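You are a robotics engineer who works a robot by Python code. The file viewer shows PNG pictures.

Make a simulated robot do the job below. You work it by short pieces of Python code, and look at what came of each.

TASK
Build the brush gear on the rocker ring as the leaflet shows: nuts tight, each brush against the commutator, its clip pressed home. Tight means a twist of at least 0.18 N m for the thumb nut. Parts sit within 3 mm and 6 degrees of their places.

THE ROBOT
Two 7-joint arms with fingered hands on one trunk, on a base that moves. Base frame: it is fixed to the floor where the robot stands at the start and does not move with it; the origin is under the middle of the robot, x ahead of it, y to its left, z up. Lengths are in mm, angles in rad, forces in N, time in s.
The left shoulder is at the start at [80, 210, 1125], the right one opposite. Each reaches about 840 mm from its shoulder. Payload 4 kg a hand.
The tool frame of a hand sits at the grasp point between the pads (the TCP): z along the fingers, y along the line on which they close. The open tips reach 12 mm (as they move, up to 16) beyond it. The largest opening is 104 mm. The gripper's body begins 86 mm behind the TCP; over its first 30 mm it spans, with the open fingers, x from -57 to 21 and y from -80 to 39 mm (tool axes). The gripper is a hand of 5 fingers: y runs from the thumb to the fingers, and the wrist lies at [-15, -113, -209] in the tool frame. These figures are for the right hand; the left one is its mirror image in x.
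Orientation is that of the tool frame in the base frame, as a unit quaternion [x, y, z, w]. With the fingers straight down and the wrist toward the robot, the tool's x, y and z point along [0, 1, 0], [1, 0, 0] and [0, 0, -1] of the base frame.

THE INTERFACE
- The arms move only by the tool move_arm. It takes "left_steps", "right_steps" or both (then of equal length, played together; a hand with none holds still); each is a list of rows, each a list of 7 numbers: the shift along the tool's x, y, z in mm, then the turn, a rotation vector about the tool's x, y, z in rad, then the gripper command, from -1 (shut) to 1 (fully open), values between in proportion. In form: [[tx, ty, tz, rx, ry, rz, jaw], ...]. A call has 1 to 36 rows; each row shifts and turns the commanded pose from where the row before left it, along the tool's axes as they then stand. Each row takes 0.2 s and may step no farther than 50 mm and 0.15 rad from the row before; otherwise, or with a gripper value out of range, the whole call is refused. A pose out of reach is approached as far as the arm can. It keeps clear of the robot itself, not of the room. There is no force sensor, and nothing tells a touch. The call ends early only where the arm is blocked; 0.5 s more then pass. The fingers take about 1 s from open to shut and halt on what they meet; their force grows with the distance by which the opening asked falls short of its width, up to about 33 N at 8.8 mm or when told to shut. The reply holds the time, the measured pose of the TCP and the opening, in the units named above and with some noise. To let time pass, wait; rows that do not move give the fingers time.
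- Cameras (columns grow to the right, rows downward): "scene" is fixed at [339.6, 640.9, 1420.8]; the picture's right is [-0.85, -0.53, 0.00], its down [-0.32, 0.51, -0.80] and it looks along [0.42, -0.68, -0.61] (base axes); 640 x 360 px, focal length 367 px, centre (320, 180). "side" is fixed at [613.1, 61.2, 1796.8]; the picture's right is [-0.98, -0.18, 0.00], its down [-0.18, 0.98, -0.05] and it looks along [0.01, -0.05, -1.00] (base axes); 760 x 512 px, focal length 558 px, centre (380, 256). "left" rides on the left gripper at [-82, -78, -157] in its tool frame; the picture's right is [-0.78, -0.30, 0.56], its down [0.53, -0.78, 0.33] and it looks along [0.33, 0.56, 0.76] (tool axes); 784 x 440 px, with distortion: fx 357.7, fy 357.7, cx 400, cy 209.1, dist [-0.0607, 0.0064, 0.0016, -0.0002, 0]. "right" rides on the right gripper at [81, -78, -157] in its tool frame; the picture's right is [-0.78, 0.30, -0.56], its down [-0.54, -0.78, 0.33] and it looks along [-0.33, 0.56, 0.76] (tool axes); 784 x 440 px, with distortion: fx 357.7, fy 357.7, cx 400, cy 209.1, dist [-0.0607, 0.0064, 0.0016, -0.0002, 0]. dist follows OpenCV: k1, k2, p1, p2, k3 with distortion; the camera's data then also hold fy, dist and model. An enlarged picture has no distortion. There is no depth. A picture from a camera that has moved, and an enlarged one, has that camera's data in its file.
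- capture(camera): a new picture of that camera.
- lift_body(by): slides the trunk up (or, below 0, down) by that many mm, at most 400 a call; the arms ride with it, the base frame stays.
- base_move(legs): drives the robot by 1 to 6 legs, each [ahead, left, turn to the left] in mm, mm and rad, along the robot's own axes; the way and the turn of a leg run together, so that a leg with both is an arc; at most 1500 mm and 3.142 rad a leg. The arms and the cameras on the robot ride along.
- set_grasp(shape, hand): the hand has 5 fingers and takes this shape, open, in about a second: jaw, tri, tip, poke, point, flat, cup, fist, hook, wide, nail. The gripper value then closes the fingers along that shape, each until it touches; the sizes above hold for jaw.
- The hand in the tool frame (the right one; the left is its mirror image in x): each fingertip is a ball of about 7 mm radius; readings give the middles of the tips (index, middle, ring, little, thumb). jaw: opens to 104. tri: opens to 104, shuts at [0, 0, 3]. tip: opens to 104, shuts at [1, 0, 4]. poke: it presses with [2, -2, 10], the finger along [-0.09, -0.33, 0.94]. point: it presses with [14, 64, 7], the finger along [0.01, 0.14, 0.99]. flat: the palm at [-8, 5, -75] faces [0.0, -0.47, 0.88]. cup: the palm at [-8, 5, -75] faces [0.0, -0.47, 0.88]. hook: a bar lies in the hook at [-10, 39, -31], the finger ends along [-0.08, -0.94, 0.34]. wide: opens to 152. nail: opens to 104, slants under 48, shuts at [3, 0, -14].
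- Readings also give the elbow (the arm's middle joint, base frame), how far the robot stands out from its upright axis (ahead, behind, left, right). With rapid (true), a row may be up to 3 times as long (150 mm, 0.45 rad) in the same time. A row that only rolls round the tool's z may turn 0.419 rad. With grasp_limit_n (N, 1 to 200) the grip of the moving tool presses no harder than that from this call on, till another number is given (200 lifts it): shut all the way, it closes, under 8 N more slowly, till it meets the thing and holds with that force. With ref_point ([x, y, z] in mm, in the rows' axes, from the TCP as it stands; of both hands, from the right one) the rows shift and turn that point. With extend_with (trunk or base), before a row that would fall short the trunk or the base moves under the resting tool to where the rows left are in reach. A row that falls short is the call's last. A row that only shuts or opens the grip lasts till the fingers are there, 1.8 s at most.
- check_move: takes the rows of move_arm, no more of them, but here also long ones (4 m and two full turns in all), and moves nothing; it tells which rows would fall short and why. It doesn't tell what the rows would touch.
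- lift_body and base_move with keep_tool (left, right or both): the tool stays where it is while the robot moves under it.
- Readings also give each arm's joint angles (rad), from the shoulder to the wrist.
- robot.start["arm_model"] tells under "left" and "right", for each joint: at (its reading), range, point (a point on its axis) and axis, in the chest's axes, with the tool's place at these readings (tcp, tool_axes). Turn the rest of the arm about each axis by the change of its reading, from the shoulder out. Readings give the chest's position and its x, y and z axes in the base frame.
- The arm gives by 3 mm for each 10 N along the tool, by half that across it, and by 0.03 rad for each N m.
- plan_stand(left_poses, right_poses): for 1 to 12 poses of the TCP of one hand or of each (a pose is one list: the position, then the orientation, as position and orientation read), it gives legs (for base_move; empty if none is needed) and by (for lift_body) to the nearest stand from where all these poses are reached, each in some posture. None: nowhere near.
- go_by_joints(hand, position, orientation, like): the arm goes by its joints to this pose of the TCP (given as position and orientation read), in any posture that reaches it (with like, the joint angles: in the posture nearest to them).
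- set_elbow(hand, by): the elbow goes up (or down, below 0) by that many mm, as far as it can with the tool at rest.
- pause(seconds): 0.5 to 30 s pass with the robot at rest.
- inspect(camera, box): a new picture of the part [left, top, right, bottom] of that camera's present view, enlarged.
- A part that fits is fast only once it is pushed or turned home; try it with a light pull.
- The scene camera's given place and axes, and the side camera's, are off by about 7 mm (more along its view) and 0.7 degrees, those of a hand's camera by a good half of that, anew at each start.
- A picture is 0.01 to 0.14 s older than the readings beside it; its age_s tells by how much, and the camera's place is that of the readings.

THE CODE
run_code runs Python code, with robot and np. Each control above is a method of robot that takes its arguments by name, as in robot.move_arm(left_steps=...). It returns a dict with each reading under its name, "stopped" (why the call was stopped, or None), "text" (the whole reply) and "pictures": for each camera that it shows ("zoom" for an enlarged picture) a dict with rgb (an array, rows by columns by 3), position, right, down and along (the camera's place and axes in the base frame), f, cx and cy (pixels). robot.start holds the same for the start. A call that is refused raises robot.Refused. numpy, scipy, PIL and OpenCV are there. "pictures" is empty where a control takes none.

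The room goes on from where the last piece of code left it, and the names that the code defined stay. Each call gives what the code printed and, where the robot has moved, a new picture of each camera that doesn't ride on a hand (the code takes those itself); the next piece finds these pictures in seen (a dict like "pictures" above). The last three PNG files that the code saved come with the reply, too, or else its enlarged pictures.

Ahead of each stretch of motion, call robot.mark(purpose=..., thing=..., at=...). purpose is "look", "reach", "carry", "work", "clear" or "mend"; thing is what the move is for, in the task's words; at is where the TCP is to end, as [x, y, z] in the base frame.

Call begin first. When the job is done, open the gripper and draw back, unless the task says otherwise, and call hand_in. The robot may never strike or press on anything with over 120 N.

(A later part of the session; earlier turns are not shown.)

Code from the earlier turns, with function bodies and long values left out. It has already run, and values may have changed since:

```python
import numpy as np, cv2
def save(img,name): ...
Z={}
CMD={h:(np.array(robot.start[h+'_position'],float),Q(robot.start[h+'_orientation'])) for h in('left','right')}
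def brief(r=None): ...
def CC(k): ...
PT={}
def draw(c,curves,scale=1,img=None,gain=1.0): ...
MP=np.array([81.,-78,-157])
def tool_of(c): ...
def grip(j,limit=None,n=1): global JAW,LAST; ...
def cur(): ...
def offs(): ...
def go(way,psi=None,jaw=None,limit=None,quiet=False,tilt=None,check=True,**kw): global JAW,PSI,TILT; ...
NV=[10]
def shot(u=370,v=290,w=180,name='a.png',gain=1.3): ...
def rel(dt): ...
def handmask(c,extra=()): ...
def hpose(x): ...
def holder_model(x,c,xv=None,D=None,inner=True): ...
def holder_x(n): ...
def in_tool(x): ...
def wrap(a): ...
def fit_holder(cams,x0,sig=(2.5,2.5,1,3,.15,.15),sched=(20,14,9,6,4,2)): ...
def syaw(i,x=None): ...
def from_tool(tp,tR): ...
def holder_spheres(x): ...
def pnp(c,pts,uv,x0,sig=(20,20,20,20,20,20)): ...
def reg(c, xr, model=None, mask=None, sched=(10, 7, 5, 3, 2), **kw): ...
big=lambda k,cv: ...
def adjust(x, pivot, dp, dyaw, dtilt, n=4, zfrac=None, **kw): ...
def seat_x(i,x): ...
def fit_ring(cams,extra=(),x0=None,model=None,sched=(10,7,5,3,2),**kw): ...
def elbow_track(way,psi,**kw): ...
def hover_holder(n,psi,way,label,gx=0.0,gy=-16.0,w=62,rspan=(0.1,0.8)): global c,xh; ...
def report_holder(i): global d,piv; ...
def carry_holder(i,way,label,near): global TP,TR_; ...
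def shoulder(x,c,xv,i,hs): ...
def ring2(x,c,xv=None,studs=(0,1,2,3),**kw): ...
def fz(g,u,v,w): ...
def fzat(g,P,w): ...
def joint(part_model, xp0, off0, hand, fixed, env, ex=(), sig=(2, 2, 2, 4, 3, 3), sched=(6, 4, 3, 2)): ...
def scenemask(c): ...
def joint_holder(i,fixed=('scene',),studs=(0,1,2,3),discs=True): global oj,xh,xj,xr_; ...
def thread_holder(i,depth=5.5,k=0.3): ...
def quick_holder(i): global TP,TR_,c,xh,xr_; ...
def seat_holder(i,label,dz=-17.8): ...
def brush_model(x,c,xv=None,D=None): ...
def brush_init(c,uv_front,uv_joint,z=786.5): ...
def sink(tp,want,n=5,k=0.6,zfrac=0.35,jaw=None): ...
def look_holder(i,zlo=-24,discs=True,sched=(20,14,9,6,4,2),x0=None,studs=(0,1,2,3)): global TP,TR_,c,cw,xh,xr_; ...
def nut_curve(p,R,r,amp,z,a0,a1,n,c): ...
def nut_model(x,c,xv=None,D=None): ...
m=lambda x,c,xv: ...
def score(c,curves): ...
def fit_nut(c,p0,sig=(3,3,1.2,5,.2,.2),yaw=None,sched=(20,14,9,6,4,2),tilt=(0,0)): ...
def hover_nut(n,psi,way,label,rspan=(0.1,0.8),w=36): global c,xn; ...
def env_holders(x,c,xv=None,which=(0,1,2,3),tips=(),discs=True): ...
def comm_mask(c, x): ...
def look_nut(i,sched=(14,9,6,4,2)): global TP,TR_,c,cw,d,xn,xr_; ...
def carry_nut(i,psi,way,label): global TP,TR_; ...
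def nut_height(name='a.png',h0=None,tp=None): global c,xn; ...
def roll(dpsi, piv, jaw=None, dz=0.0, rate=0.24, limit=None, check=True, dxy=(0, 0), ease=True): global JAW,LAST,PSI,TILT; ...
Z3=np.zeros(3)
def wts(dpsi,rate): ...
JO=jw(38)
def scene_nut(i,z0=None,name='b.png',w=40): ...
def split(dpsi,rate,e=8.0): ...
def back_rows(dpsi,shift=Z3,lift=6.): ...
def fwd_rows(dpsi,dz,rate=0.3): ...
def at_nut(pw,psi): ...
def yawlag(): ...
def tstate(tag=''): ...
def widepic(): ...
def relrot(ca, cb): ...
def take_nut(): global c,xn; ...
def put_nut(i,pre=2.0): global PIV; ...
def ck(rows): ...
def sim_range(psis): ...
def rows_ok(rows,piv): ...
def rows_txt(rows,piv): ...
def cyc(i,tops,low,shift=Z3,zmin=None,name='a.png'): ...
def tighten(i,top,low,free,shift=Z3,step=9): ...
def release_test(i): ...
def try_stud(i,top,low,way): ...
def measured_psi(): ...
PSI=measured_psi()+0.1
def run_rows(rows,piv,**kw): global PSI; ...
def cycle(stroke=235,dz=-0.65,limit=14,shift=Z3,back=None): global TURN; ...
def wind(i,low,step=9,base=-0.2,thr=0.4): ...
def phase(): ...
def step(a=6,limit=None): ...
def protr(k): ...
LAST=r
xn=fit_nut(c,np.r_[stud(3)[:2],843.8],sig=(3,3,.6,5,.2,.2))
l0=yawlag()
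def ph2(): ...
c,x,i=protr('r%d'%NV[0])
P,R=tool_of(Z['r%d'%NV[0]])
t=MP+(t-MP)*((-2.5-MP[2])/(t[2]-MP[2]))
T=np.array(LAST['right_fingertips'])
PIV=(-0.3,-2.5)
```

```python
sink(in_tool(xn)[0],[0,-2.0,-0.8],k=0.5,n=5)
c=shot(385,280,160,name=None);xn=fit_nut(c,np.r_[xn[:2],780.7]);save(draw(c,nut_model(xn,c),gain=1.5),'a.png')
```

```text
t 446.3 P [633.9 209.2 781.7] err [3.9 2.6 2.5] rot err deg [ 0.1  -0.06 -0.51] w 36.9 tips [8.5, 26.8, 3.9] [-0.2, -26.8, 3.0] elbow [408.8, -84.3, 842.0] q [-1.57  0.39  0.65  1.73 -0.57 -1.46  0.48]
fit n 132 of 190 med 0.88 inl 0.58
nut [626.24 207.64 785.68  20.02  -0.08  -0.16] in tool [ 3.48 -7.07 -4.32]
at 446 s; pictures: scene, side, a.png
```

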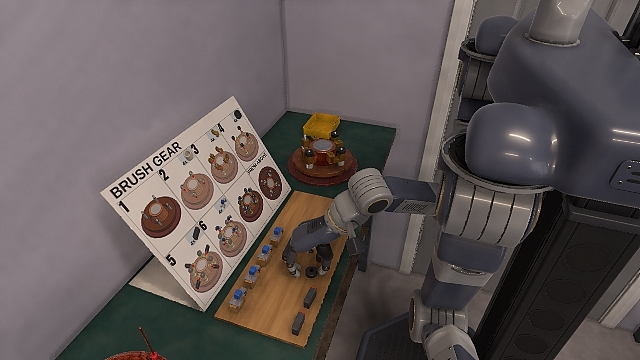

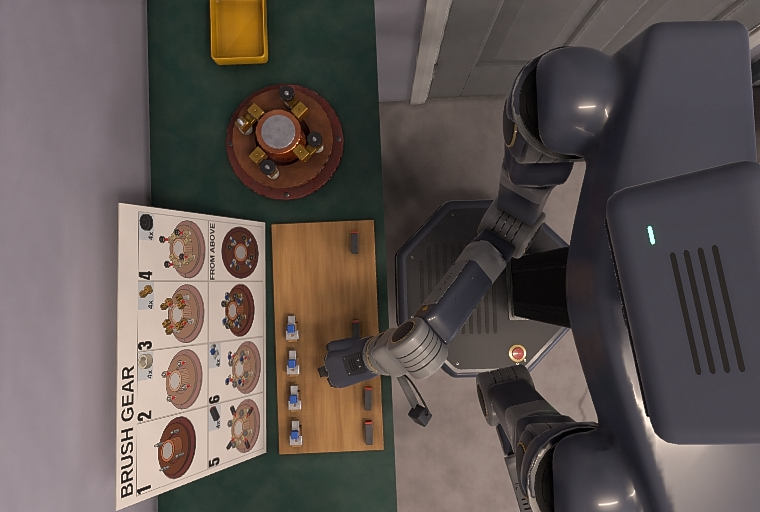

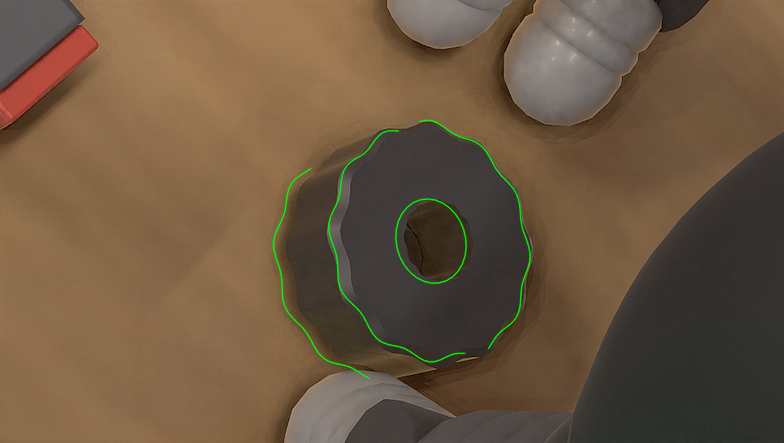

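```python
xn=fit_nut(c,np.r_[629.8,207.8,780.7],sig=(2,2,.4,5,.1,.1),sched=(10,8,6,4,3,2))
tp=in_tool(xn)[0]
go([rel(tp-[-0.3,-2.0,-1.4])],minn=2)
grip(-1,12,3)
c=shot(385,280,160,name=None);P,R=tool_of(Z['r%d'%NV[0]]);xn=fit_nut(c,P+R@[0,-2.3,-1.0],sig=(3,3,.8,5,2,2));save(draw(c,nut_model(xn,c),gain=1.5),'b.png')
```

```text
fit n 174 of 190 med 0.41 inl 0.74
nut [630.3  206.12 780.72  23.1    0.03   0.03] in tool [ 0.15 -4.28  0.63]
t 447.0 P [633.2 208.5 779.9] err [5.4 2.7 2.7] rot err deg [ 0.2  -0.11 -0.51] w 36.2 tips [8.5, 26.8, 3.9] [-0.2, -26.8, 3.0] elbow [407.5, -89.0, 841.9] q [-1.58  0.38  0.65  1.73 -0.57 -1.45  0.48]
grip w 15.4 [[9.6, 15.0, 5.0], [-8.9, 14.7, 3.8], [0.7, -18.4, 2.9]] None
fit n 100 of 190 med 0.28 inl 0.92
nut [630.97 207.32 781.4   21.13  -0.37   0.35] in tool [ 0.06 -0.62 -0.78]
at 448 s; pictures: scene, side, b.png
```

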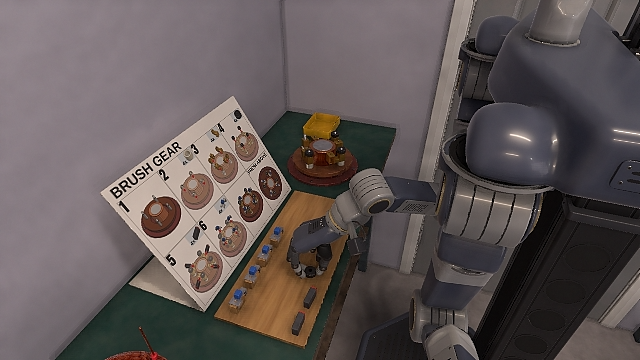

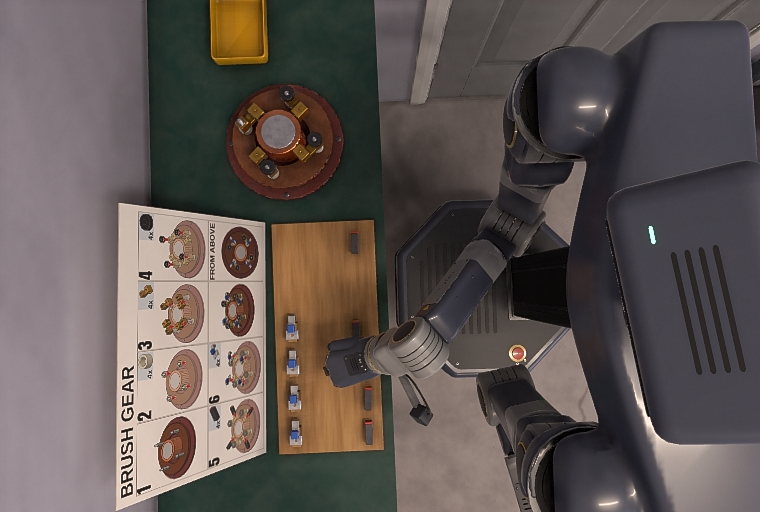

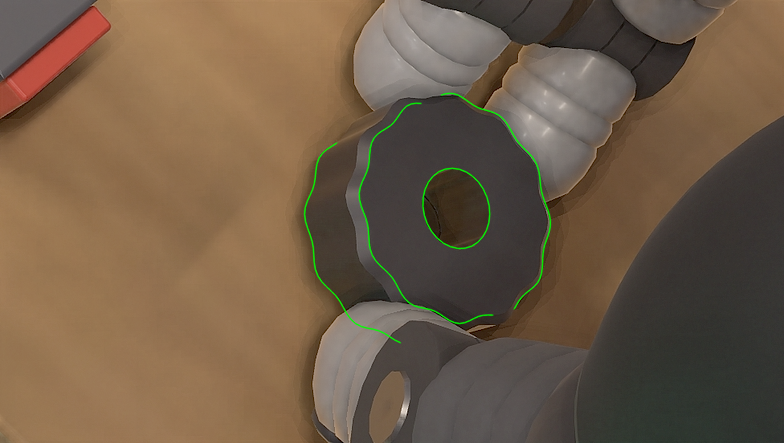

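```python
TP,TR_=in_tool(xn)
for top,low in ((100,-140),(90,-140),(110,-140),(100,-110)):
    print(top,low,try_stud(1,top,low,[(760,-20,890)]))
```

```text
100 -140 (32, 'every row is in reach')
90 -140 (28, 'every row is in reach')
110 -140 (34, 'every row is in reach')
100 -110 (30, 'every row is in reach')
at 448 s; pictures: scene, side
```

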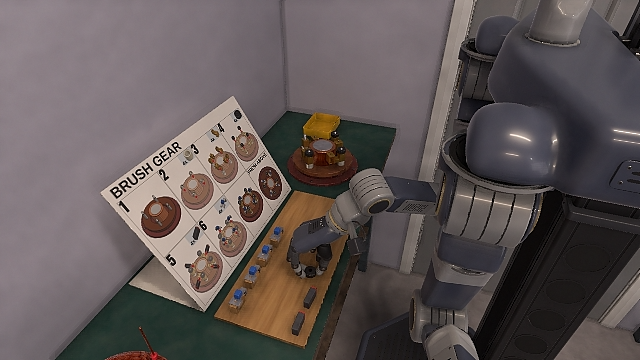

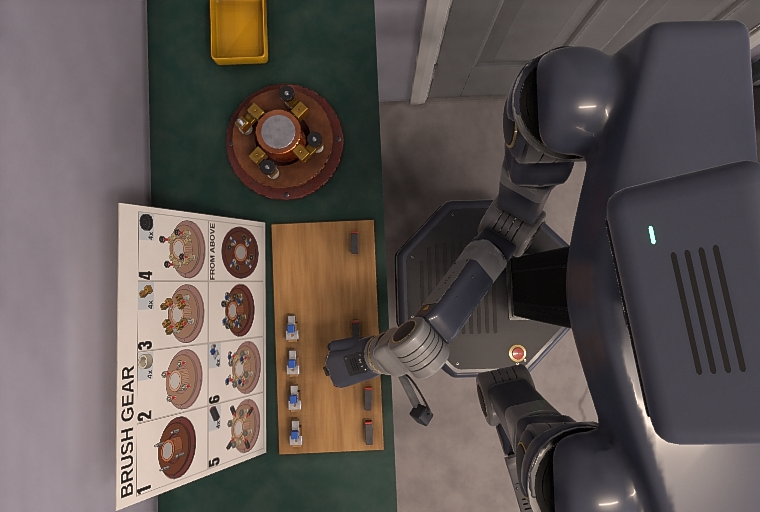

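```python
carry_nut(1,105,[(760,-20,890)],'last thumb nut')
```

```text
t 454.0 P [ 905.  -177.   863.6] err [1.1 2.1 0.6] rot err deg [ 0.    0.   -0.64] w 15.6 tips [9.2, 14.4, 3.9] [0.7, -18.4, 2.9] elbow [661.9, -321.8, 984.3] q [ 0.73  1.12 -0.76  0.93  1.37 -1.88 -1.54]
fit n 96 of 190 med 0.33 inl 0.89
nut [ 904.56 -177.97  864.89    5.12   -0.41   -0.1 ] in tool [-0.54 -0.36 -0.8 ]
fit n 266 of 602 med 0.5 inl 0.8
ring [ 836.92 -172.8   831.22   86.32   -0.01    0.03]
fit n 358 of 1204 med 0.56 inl 0.75
ring [ 836.95 -172.99  831.51   86.33   -0.03    0.07]
stud tip - nut bottom [-1.07  0.81 -4.82] tilt [-0.4 -0.1]
at 454 s; pictures: scene, side, a.png
```

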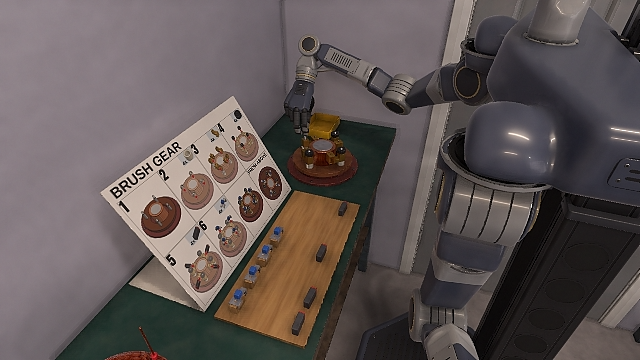

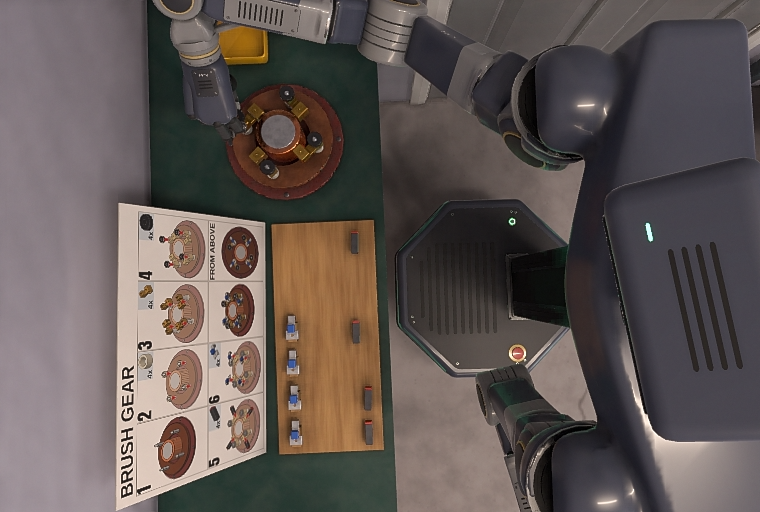

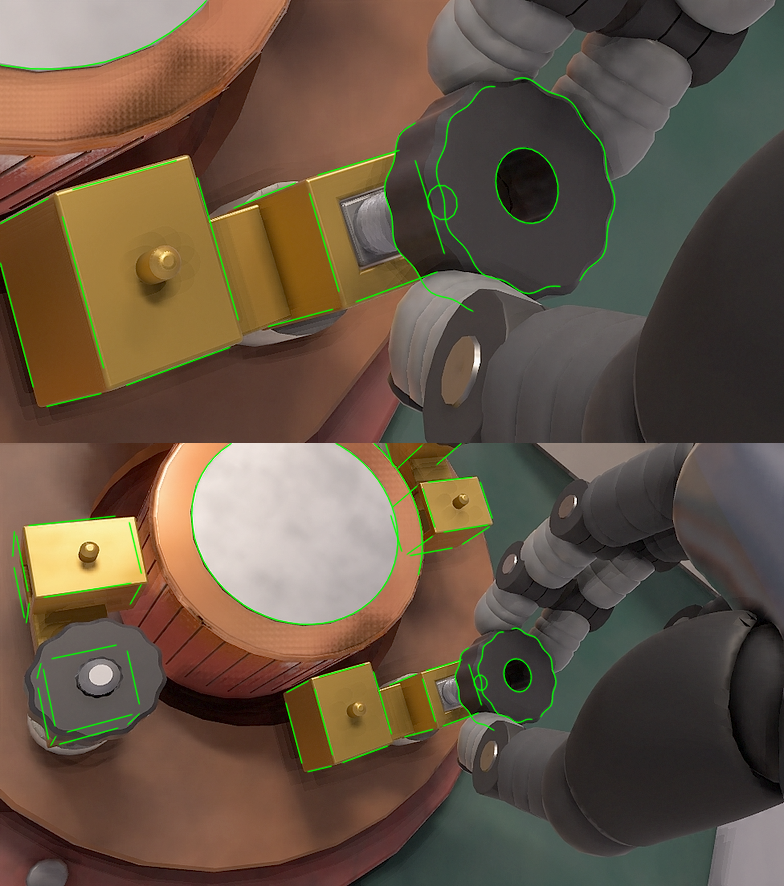

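```python
put_nut(1)
x=scene_nut(1)
```

```text
t 455.5 P [ 903.5 -178.   847.3] err [0.7 0.3 2.7] rot err deg [ 0.01 -0.11 -0.64] w 15.6 tips [9.2, 14.4, 3.9] [-1.3, -18.1, 3.4] elbow [658.3, -319.3, 974.7] q [ 0.73  1.09 -0.77  0.92  1.35 -1.85 -1.57]
dz -18.32373132607572
[[9.2, 14.4, 3.9], [-8.9, 14.7, 3.8], [-25.5, -4.8, -65.3], [-37.0, -5.3, -71.4], [-1.3, -18.1, 3.4]]
fit n 18 of 190 med 0.3 inl 0.94
scene nut top z [846.05  25.54  -0.03  -0.02]
at 456 s; pictures: scene, side, a.png, b.png
```

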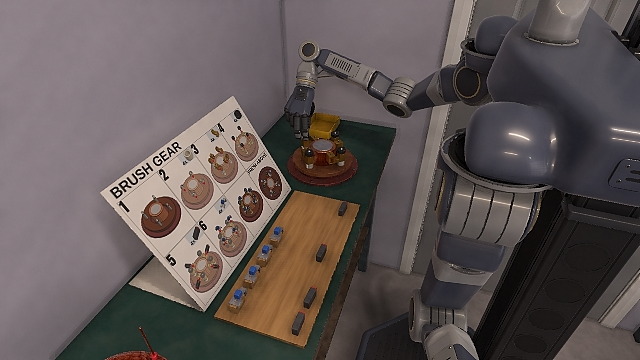

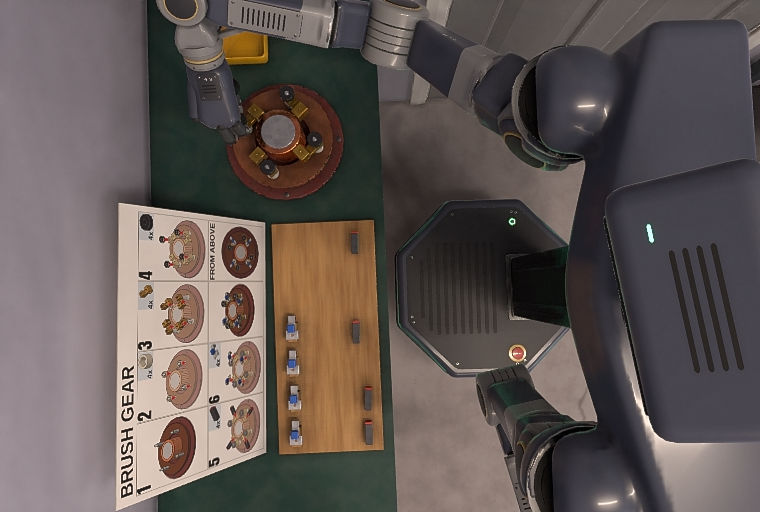

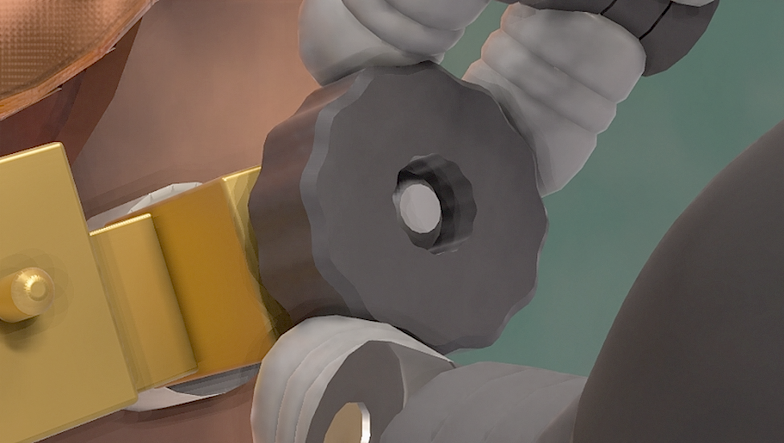

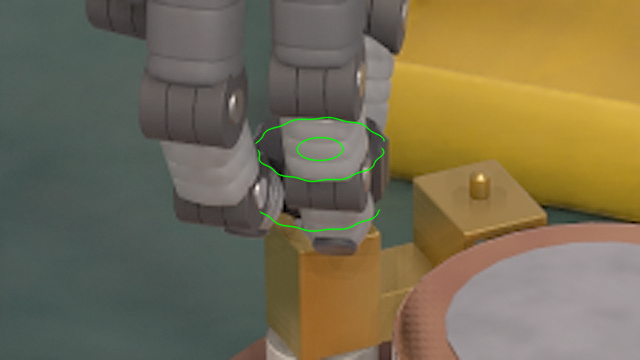

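```python
c=CC('r%d'%NV[0]);P,R=tool_of(Z['r%d'%NV[0]]);xn=fit_nut(c,P+R@[-1,-1,-1.5],sig=(2,2,.6,5,.3,.3));tp=in_tool(xn)[0]
PIV=(float(tp[0]),float(tp[1]))
robot.mark(purpose='work',thing='screw down last thumb nut',at=[903,-178,843])
run_rows(fwd_rows(-245,-0.7),PIV);TURN=245
c=shot(393,280,130,name=None);P,R=tool_of(Z['r%d'%NV[0]]);xn=fit_nut(c,P+R@[-1,-1,-1.5],sig=(2,2,.6,5,.3,.3));save(draw(c,nut_model(xn,c),gain=1.6),'a.png')
x=scene_nut(1)
```

```text
fit n 100 of 190 med 0.38 inl 0.8
nut [ 904.75 -178.05  848.69    5.31   -0.01    0.1 ] in tool [-0.69 -0.1  -1.4 ]
t 459.5 P [ 902.7 -177.4  845.4] err [-1.2  1.4  1.5] rot err deg [ 0.35  0.21 -0.05] w 16.5 tips [9.1, 13.8, 4.1] [-0.4, -18.8, 2.8] elbow [684.4, -30.0, 1034.0] q [-0.26  1.3   1.15  0.7  -1.6  -2.02  2.16]
fit n 100 of 190 med 0.4 inl 0.78
nut [ 904.15 -176.89  847.52   -1.15   -0.02   -0.06] in tool [-0.8  -0.66 -1.99]
fit n 138 of 190 med 0.47 inl 0.75
scene nut top z [847.66  -1.01   0.06   0.03]
at 460 s; pictures: scene, side, a.png, b.png
```

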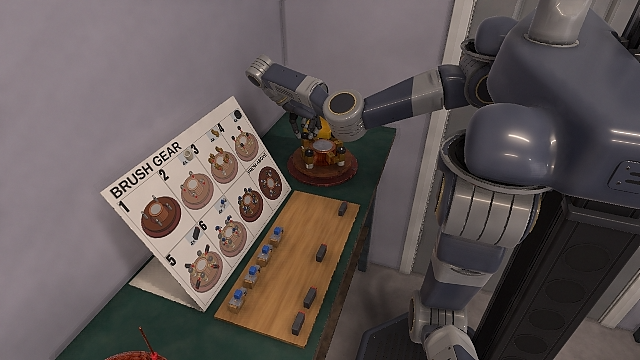

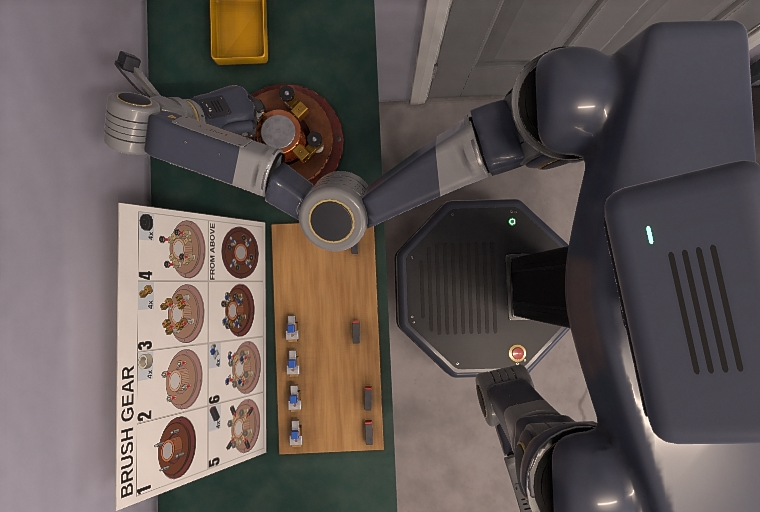

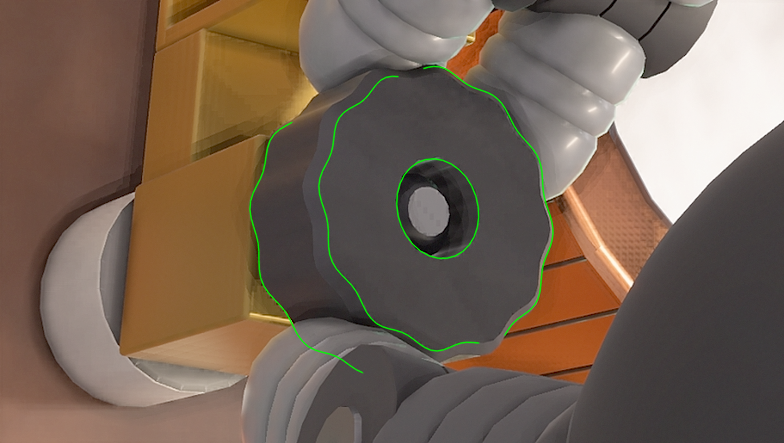

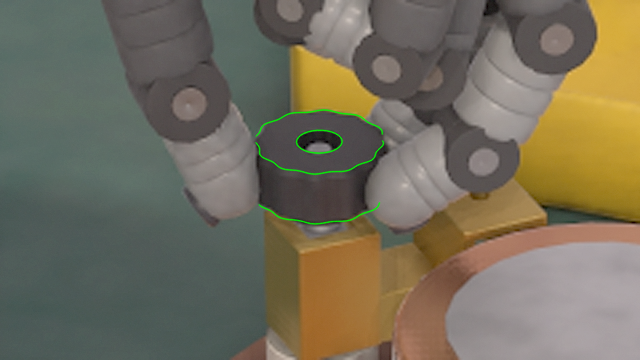

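```python
def stroke(i,tops,low,shift=Z3,limit=14,dzx=0.):
    global TURN
    def backr(top):
        b=back_rows(top-PSI,shift=shift);b[0]=(np.array(shift)+[0,0,2.],b[0][1],JO);b[-1]=(np.array([0,0,-6.+dzx]),b[-1][1],JO)
        return [(np.array([0,0,4.]),0,JO)]+b+[(Z3,0,JO),(Z3,0,-1),(Z3,0,-1)]
    for top in tops:
        if rows_ok(backr(top)+fwd_rows(low-top,-0.6),PIV):break
    else: raise RuntimeError('no stroke')
    run_rows(backr(top),PIV,limit=limit,quiet=True);e1=offs();assert 12<LAST['right_width']<25,LAST['text']
    run_rows(fwd_rows(low-top,-(top-low)/360*1.15),PIV,quiet=True,check=False);TURN+=top-low
    tips=np.array(LAST['right_fingertips'])[[0,1,4]]
    print('stroke',top,low,'t',LAST['t'],'turn',round(TURN),'start err',e1.round(1),'end err',offs().round(1),'lag',round(yawlag(),2),'thumb',tips[2],'w',LAST['right_width'],'elbow',LAST['right_elbow'])
    assert LAST['right_width']>11 and abs(tips[2][0])<5
    return scene_nut(i,name='b.png')
sh=CMD['right'][1]@[0,0.84,0];PIV=(-0.8,-1.5)
x=stroke(1,(105,95,85,70,55),-140,shift=sh,dzx=0.5)
p,cc,x2,t=ph2();print(t);save(draw(cc,nut_model(x2,cc),gain=1.6),'a.png')
```

```text
stroke 105 -140 t 469.2 turn 490 start err [0.1 0.3 0.9] end err [0.9 0.9 1.2] lag -0.67 thumb [ -0.5 -18.6   1.3] w 19.2 elbow [692.6, -12.9, 1094.8]
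fit n 133 of 190 med 0.4 inl 0.82
scene nut top z [846.79  25.57   0.11   0.07]
[-1.69204516 -1.11370817 -1.5       ]
at 469 s; pictures: scene, side, b.png, a.png
```

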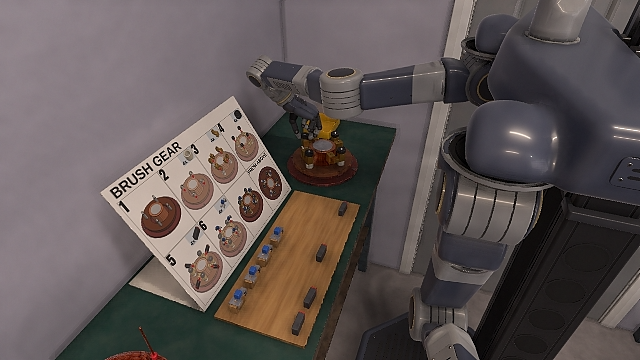

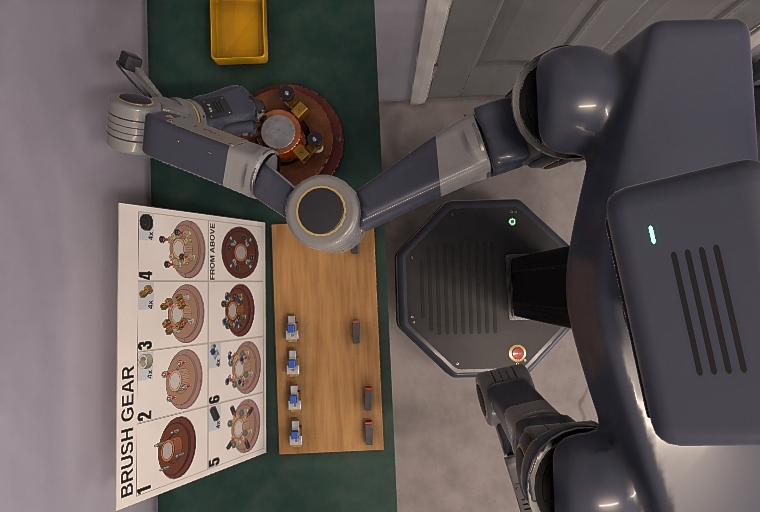

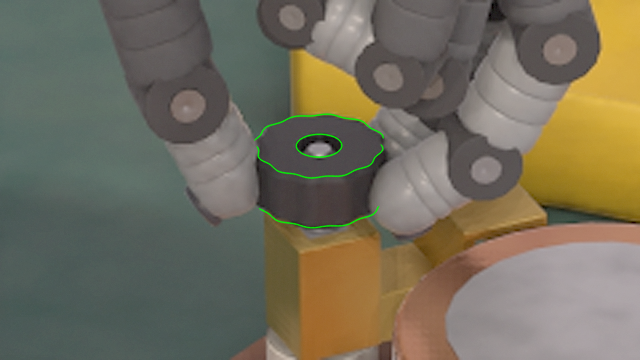

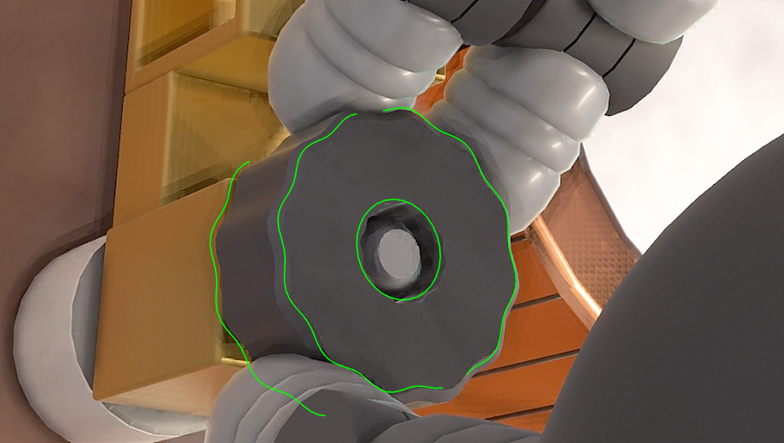

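```python
x=stroke(1,(105,95,85,70,55),-140)
if LAST['right_elbow'][2]<1150: x=stroke(1,(105,95,85,70,55),-140)
p,cc,x2,t=ph2();print(t);save(draw(cc,nut_model(x2,cc),gain=1.6),'a.png')
```

```text
stroke 105 -140 t 478.0 turn 735 start err [ 0.8 -0.9  0.6] end err [0.2 0.2 1.4] lag -0.82 thumb [ -0.3 -18.1   3.4] w 17.6 elbow [688.8, -14.0, 1094.5]
fit n 138 of 190 med 0.43 inl 0.78
scene nut top z [845.98  26.13   0.13   0.08]
stroke 105 -140 t 486.9 turn 980 start err [ 0.1 -0.3  1.2] end err [0.2 1.5 0.8] lag -0.41 thumb [ -1.2 -18.9   1.5] w 19.0 elbow [693.4, -17.1, 1093.5]
fit n 144 of 190 med 0.49 inl 0.73
scene nut top z [845.15  26.01   0.08   0.05]
[-2.08423595 -0.9051233  -1.5       ]
at 487 s; pictures: scene, side, b.png, a.png
```

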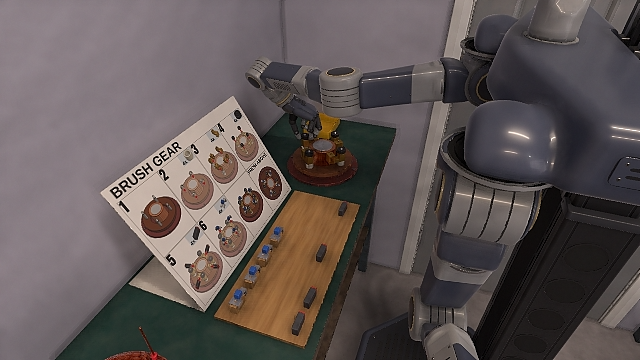

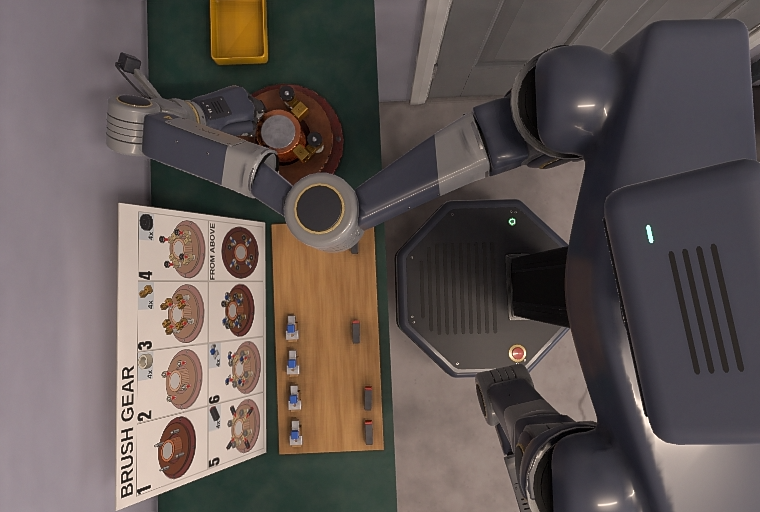

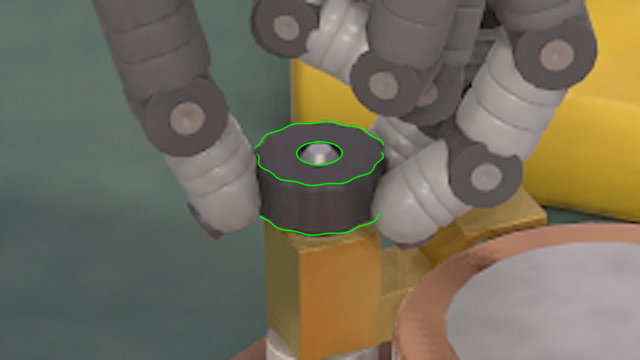

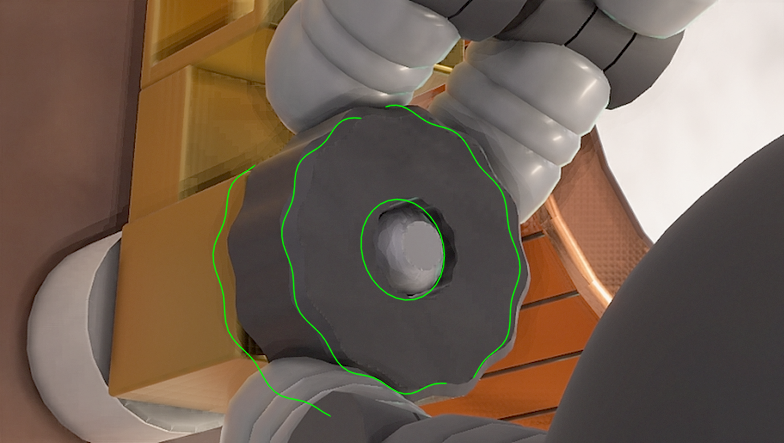

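```python
x=stroke(1,(125,118,112,105,95,85),-143,shift=CMD['right'][1]@[-0.6,0,0])
```

```text
stroke 125 -143 t 496.4 turn 1248 start err [0.2 0.3 1.2] end err [-0.6  0.5  0.7] lag -0.49 thumb [ -0.5 -20.3   2.6] w 19.8 elbow [694.9, -21.6, 1092.0]
fit n 135 of 190 med 0.52 inl 0.69
scene nut top z [844.19  27.09   0.03   0.01]
at 496 s; pictures: scene, side, b.png
```

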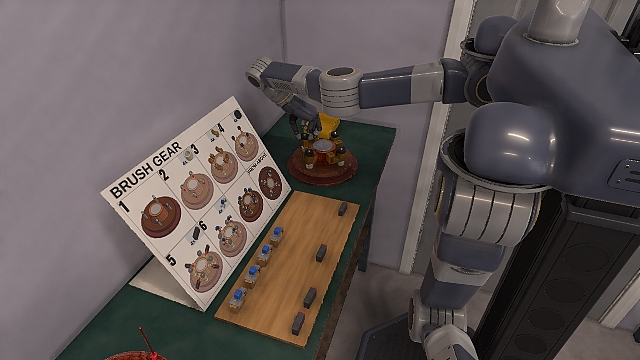

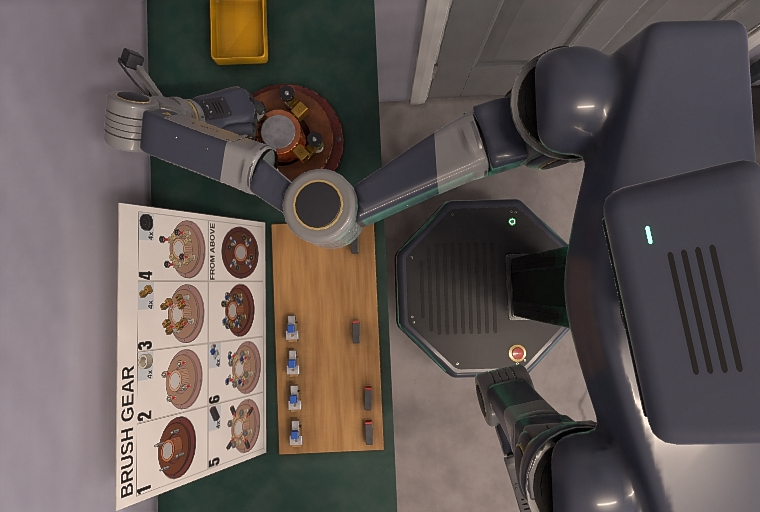

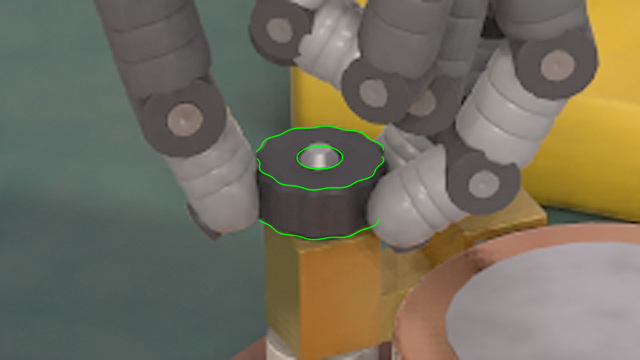

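```python
x=stroke(1,(125,118,112,105),0,limit=16)
def ph3(z=-1.8):
    shot(400,275,130,name=None);c,x,i=protr('r%d'%NV[0]);P,R=tool_of(Z['r%d'%NV[0]]);t=R.T@(x[:3]-P);t=MP+(t-MP)*((z-MP[2])/(t[2]-MP[2]))
    T=np.array(LAST['right_fingertips']);print(round(PSI),'lag',round(yawlag(),2),'cam',round(wrap(np.degrees(np.arctan2(R[1,1],R[0,1]))-PSI),2),'lobes',round(x[3]%30,1),'nut',t.round(1),T[[0,1,4],:2].tolist(),'err',offs().round(1),'w',LAST['right_width'])
    return c,x,t,T
c,x,t,T=ph3();save(draw(c,nut_model(x,c),gain=1.6),'a.png')
```

```text
stroke 125 0 t 504.4 turn 1373 start err [ 0.1 -0.5 -0.1] end err [-1.   1.6  0.4] lag -0.65 thumb [ -0.2 -18.    2.5] w 16.5 elbow [642.4, 35.3, 1184.0]
fit n 136 of 190 med 0.54 inl 0.71
scene nut top z [843.82  20.82  -0.06  -0.04]
0 lag -0.65 cam -0.6 lobes 21.3 nut [-3.1 -0.4 -1.8] [[9.5, 13.3], [-8.6, 14.8], [-0.2, -18.0]] err [-1.   1.6  0.4] w 16.5
at 504 s; pictures: scene, side, b.png, a.png
```

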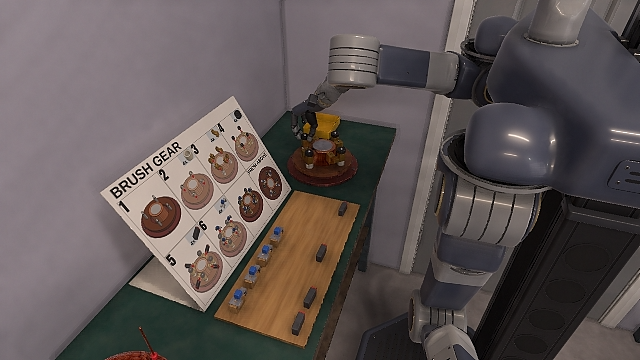

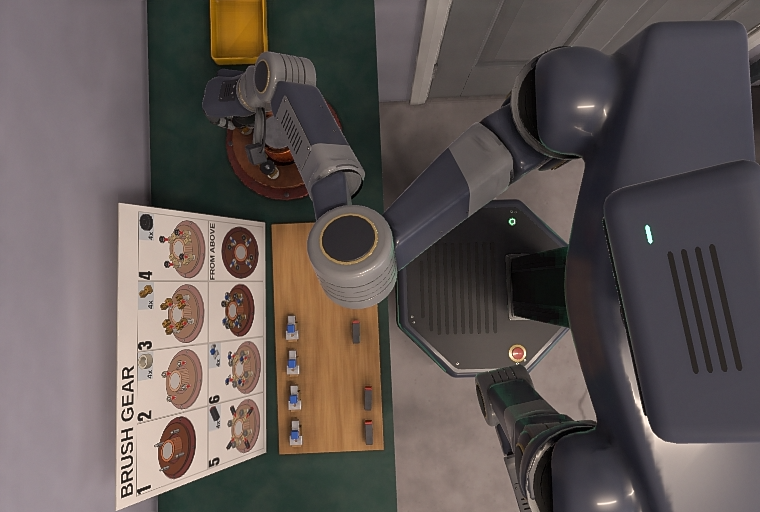

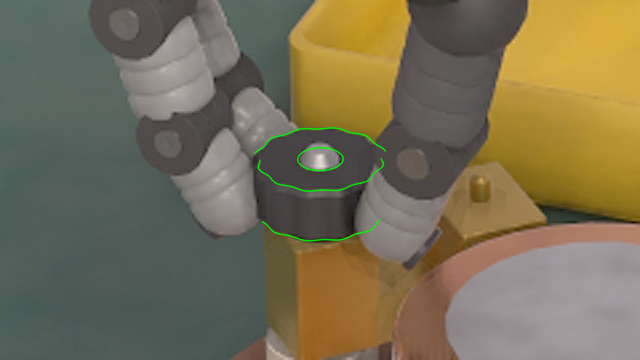

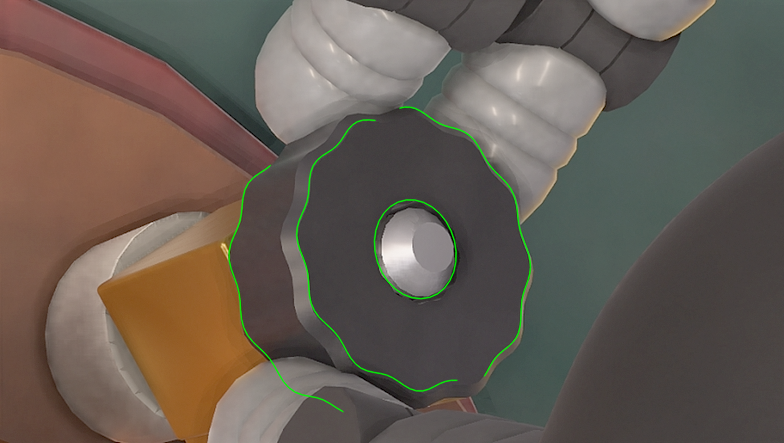

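```python
PIV=(-1.5,-1.2)
last=x[3];slow=0
while PSI>-100:
    a=11 if slow==0 else 6
    run_rows([(Z3,-a/2,-1),(Z3,-a/2,-1)],PIV,quiet=True,check=True,limit=25)
    c,x,t,T=ph3();dn=(last-x[3]+8)%30-8;last=x[3];print('   nut turned',round(dn,1),'of',a)
    slow=slow+1 if dn<0.45*a else 0
    if slow>=3 or T[4,0]-t[0]<-3.0 or LAST['right_width']<11: break
save(draw(c,nut_model(x,c),gain=1.6),'a.png');scene_nut(1)
```

```text
-11 lag -0.45 cam -0.43 lobes 11.5 nut [-3.2 -0.9 -1.8] [[8.1, 13.4], [-7.9, 14.8], [-1.1, -18.7]] err [-0.7  1.5  0.5] w 14.6
   nut turned 9.8 of 11
-22 lag -0.59 cam -0.81 lobes 1.4 nut [-3.4 -1.1 -1.8] [[7.6, 12.0], [-7.9, 14.8], [-1.1, -18.7]] err [1.  0.5 1.1] w 14.6
   nut turned 10.0 of 11
-33 lag -0.64 cam -0.69 lobes 21.2 nut [-3.8 -1.1 -1.8] [[7.6, 12.0], [-7.9, 14.8], [-0.9, -19.8]] err [1.2 0.8 1. ] w 14.9
   nut turned 10.2 of 11
-44 lag -0.72 cam -0.5 lobes 15.6 nut [-4.8 -1.1 -1.8] [[10.4, 11.5], [-7.9, 14.8], [1.9, -17.9]] err [1.3 2.  1. ] w 14.5
   nut turned 5.7 of 11
-55 lag -0.81 cam -0.59 lobes 9.8 nut [-5.1 -0.4 -1.8] [[9.4, 9.3], [-8.3, 16.3], [0.0, -18.3]] err [1.7 2.4 0.9] w 14.9
   nut turned 5.8 of 11
-66 lag -0.35 cam -0.33 lobes 1.4 nut [-5.4 -0.3 -1.8] [[9.4, 9.3], [-8.3, 16.3], [0.0, -18.3]] err [ 1.5  1.8 -0.1] w 15.1
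   nut turned 8.3 of 11
-77 lag -0.03 cam -0.16 lobes 22.8 nut [-6.2 -0.1 -1.8] [[8.7, 11.4], [-8.3, 16.3], [-1.2, -17.8]] err [1.6 2.2 1. ] w 15.4
   nut turned 8.7 of 11
-88 lag -0.4 cam -0.28 lobes 10.7 nut [-5.6 -0.6 -1.8] [[9.1, 11.5], [-6.2, 15.5], [0.1, -18.1]] err [2.2 1.1 1.2] w 14.9
   nut turned 12.0 of 11
-99 lag -0.4 cam -0.48 lobes 27.1 nut [-4.3 -0.3 -1.8] [[8.5, 12.0], [-12.7, 13.8], [1.6, -17.4]] err [0.8 1.3 0.9] w 14.3
   nut turned 13.6 of 11
-110 lag -0.39 cam -0.26 lobes 24.2 nut [-5.2  0.3 -1.8] [[8.5, 12.0], [-13.0, 15.6], [-1.3, -17.0]] err [2.6 2.3 2.7] w 14.9
   nut turned 2.9 of 11
fit n 137 of 190 med 0.63 inl 0.66
scene nut top z [843.67  24.41  -0.03  -0.03]
at 513 s; pictures: scene, side, a.png, b.png
```

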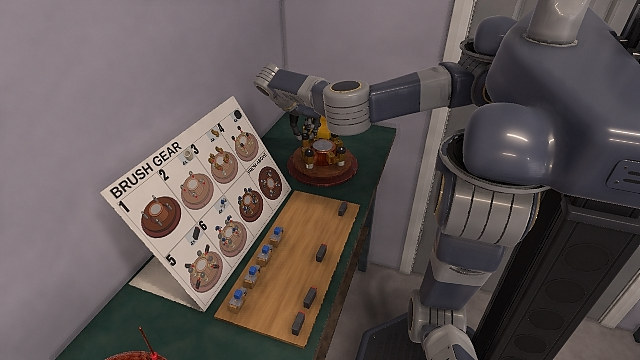

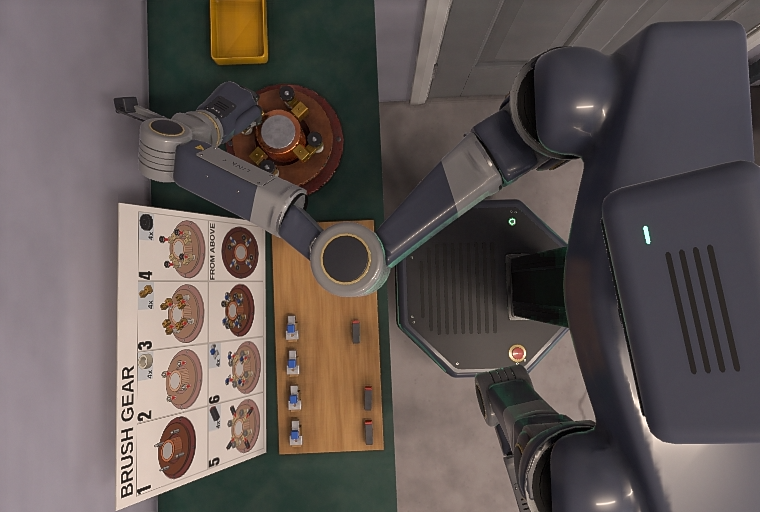

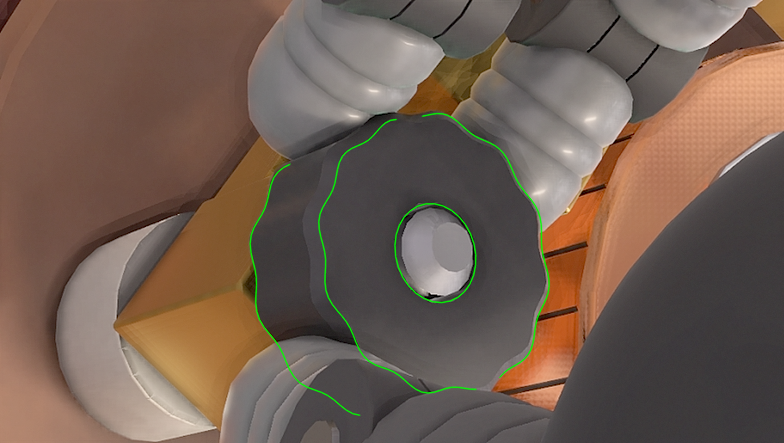

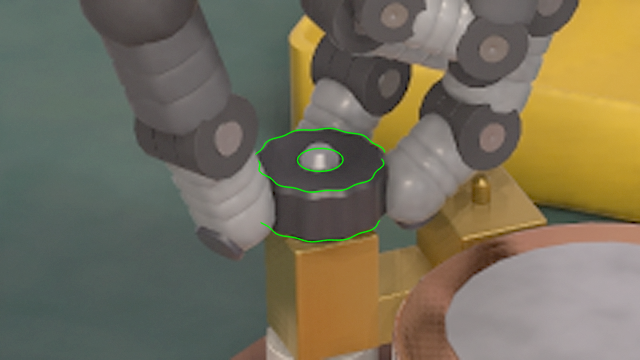

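```python
sh=CMD['right'][1]@[-1.6,0.8,0]
b=back_rows(-15-PSI,shift=sh);b[0]=(sh+[0,0,2.],b[0][1],JO);b[-1]=(np.array([0,0,-6.]),b[-1][1],JO)
run_rows([(np.array([0,0,4.]),0,JO)]+b,PIV,limit=200)
c,x,t,T=ph3();save(draw(c,nut_model(x,c),gain=1.6),'a.png')
```

```text
t 515.4 P [ 904.3 -178.   844.1] err [ 0.8 -0.9  3.3] rot err deg [ 0.23 -0.11 -0.69] w 41.7 tips [8.9, 26.9, 3.4] [0.0, -27.9, 3.3] elbow [573.8, -1.0, 921.5] q [-0.64  0.85  1.17  1.74 -0.66 -1.36 -0.29]
-15 lag -0.69 cam -0.66 lobes 25.8 nut [-1.  -1.9 -1.8] [[8.9, 26.9], [-8.7, 27.0], [0.0, -27.9]] err [ 0.8 -0.9  3.3] w 41.7
at 515 s; pictures: scene, side, a.png
```

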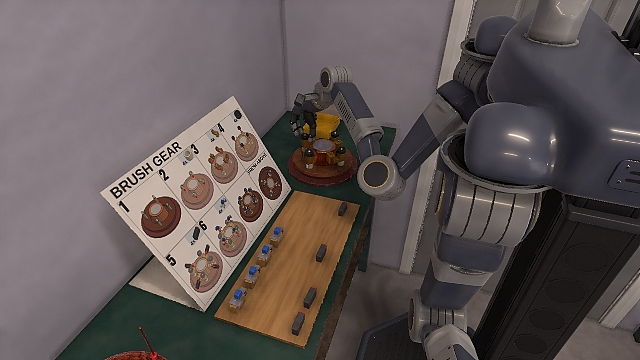

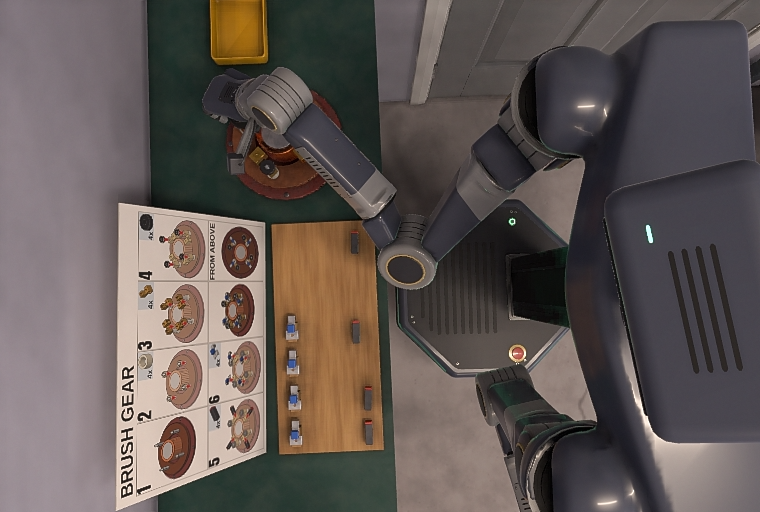

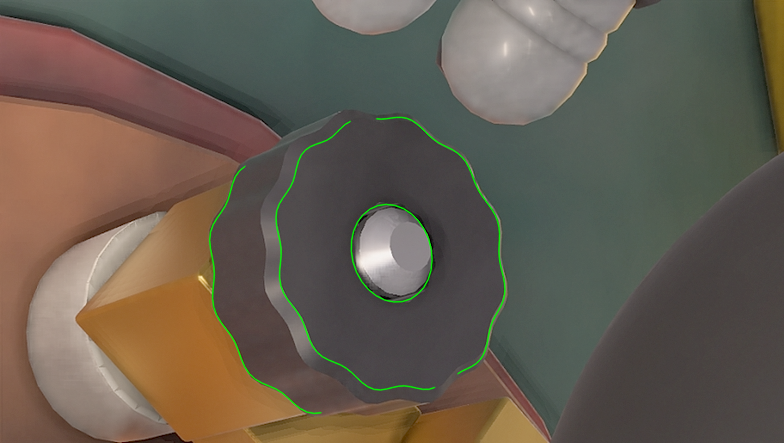

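```python
PIV=(-1.8,-1.2)
run_rows([(np.array([0,0,-2.2]),0,JO),(Z3,0,-1),(Z3,0,-1),(Z3,0,-1)],PIV,limit=27,quiet=True)
c,x,t,T=ph3();l0=yawlag();last=x[3];slow=0
while PSI>-85:
    a=7
    run_rows([(Z3,-a/2,-1),(Z3,-a/2,-1)],PIV,quiet=True,check=True)
    c,x,t,T=ph3();dn=(last-x[3]+8)%30-8;last=x[3];print('   nut turned',round(dn,1),'of',a)
    slow=slow+1 if dn<0.3*a else 0
    if slow>=3 or T[4,0]-t[0]<-3.0 or LAST['right_width']<11: break
save(draw(c,nut_model(x,c),gain=1.6),'a.png');scene_nut(1)
```

```text
-15 lag -0.69 cam -0.78 lobes 27.1 nut [-2.5  0.3 -1.8] [[10.5, 13.8], [-9.5, 14.4], [0.3, -17.3]] err [0.7 0.3 2.2] w 17.5
-22 lag -0.59 cam -0.6 lobes 26.6 nut [-3.1 -0.  -1.8] [[8.8, 12.8], [-9.5, 14.4], [-1.2, -18.4]] err [1.2 0.7 1.5] w 16.8
   nut turned 0.5 of 7
-29 lag 0.08 cam -0.02 lobes 25.7 nut [-3.8  0.4 -1.8] [[9.6, 11.5], [-9.6, 15.0], [-3.3, -18.4]] err [1.1 1.2 1.1] w 15.2
   nut turned 0.8 of 7
-36 lag -0.1 cam -0.03 lobes 20.0 nut [-4.4  0.2 -1.8] [[8.2, 13.3], [-9.6, 15.0], [-3.6, -18.4]] err [1.3 2.3 2.2] w 15.2
   nut turned 5.7 of 7
-43 lag 0.39 cam 0.3 lobes 12.6 nut [-4.5  0.2 -1.8] [[8.2, 13.3], [-9.6, 15.0], [-3.1, -17.5]] err [1.3 2.3 2.3] w 15.4
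   nut turned 7.4 of 7
-50 lag 0.35 cam 0.36 lobes 7.2 nut [-4.3  0.3 -1.8] [[8.2, 13.3], [-9.6, 15.0], [-3.1, -17.5]] err [0.6 1.3 2.2] w 15.4
   nut turned 5.4 of 7
-57 lag -0.59 cam -0.54 lobes 8.3 nut [-5.1 -6.3 -1.8] [[7.1, 7.5], [-11.8, 6.2], [13.5, 6.4]] err [ 4.6 -3.9  1. ] w 11.0
   nut turned -1.1 of 7
-64 lag -0.93 cam -0.89 lobes 8.4 nut [ 0.4 -9.9 -1.8] [[7.6, 7.3], [-8.9, 2.4], [16.2, 7.6]] err [ 2.1 -8.7  2.5] w 2.0
   nut turned -0.1 of 7
fit n 125 of 190 med 0.5 inl 0.72
scene nut top z [843.67   9.04   0.03   0.01]
at 524 s; pictures: scene, side, a.png, b.png
```

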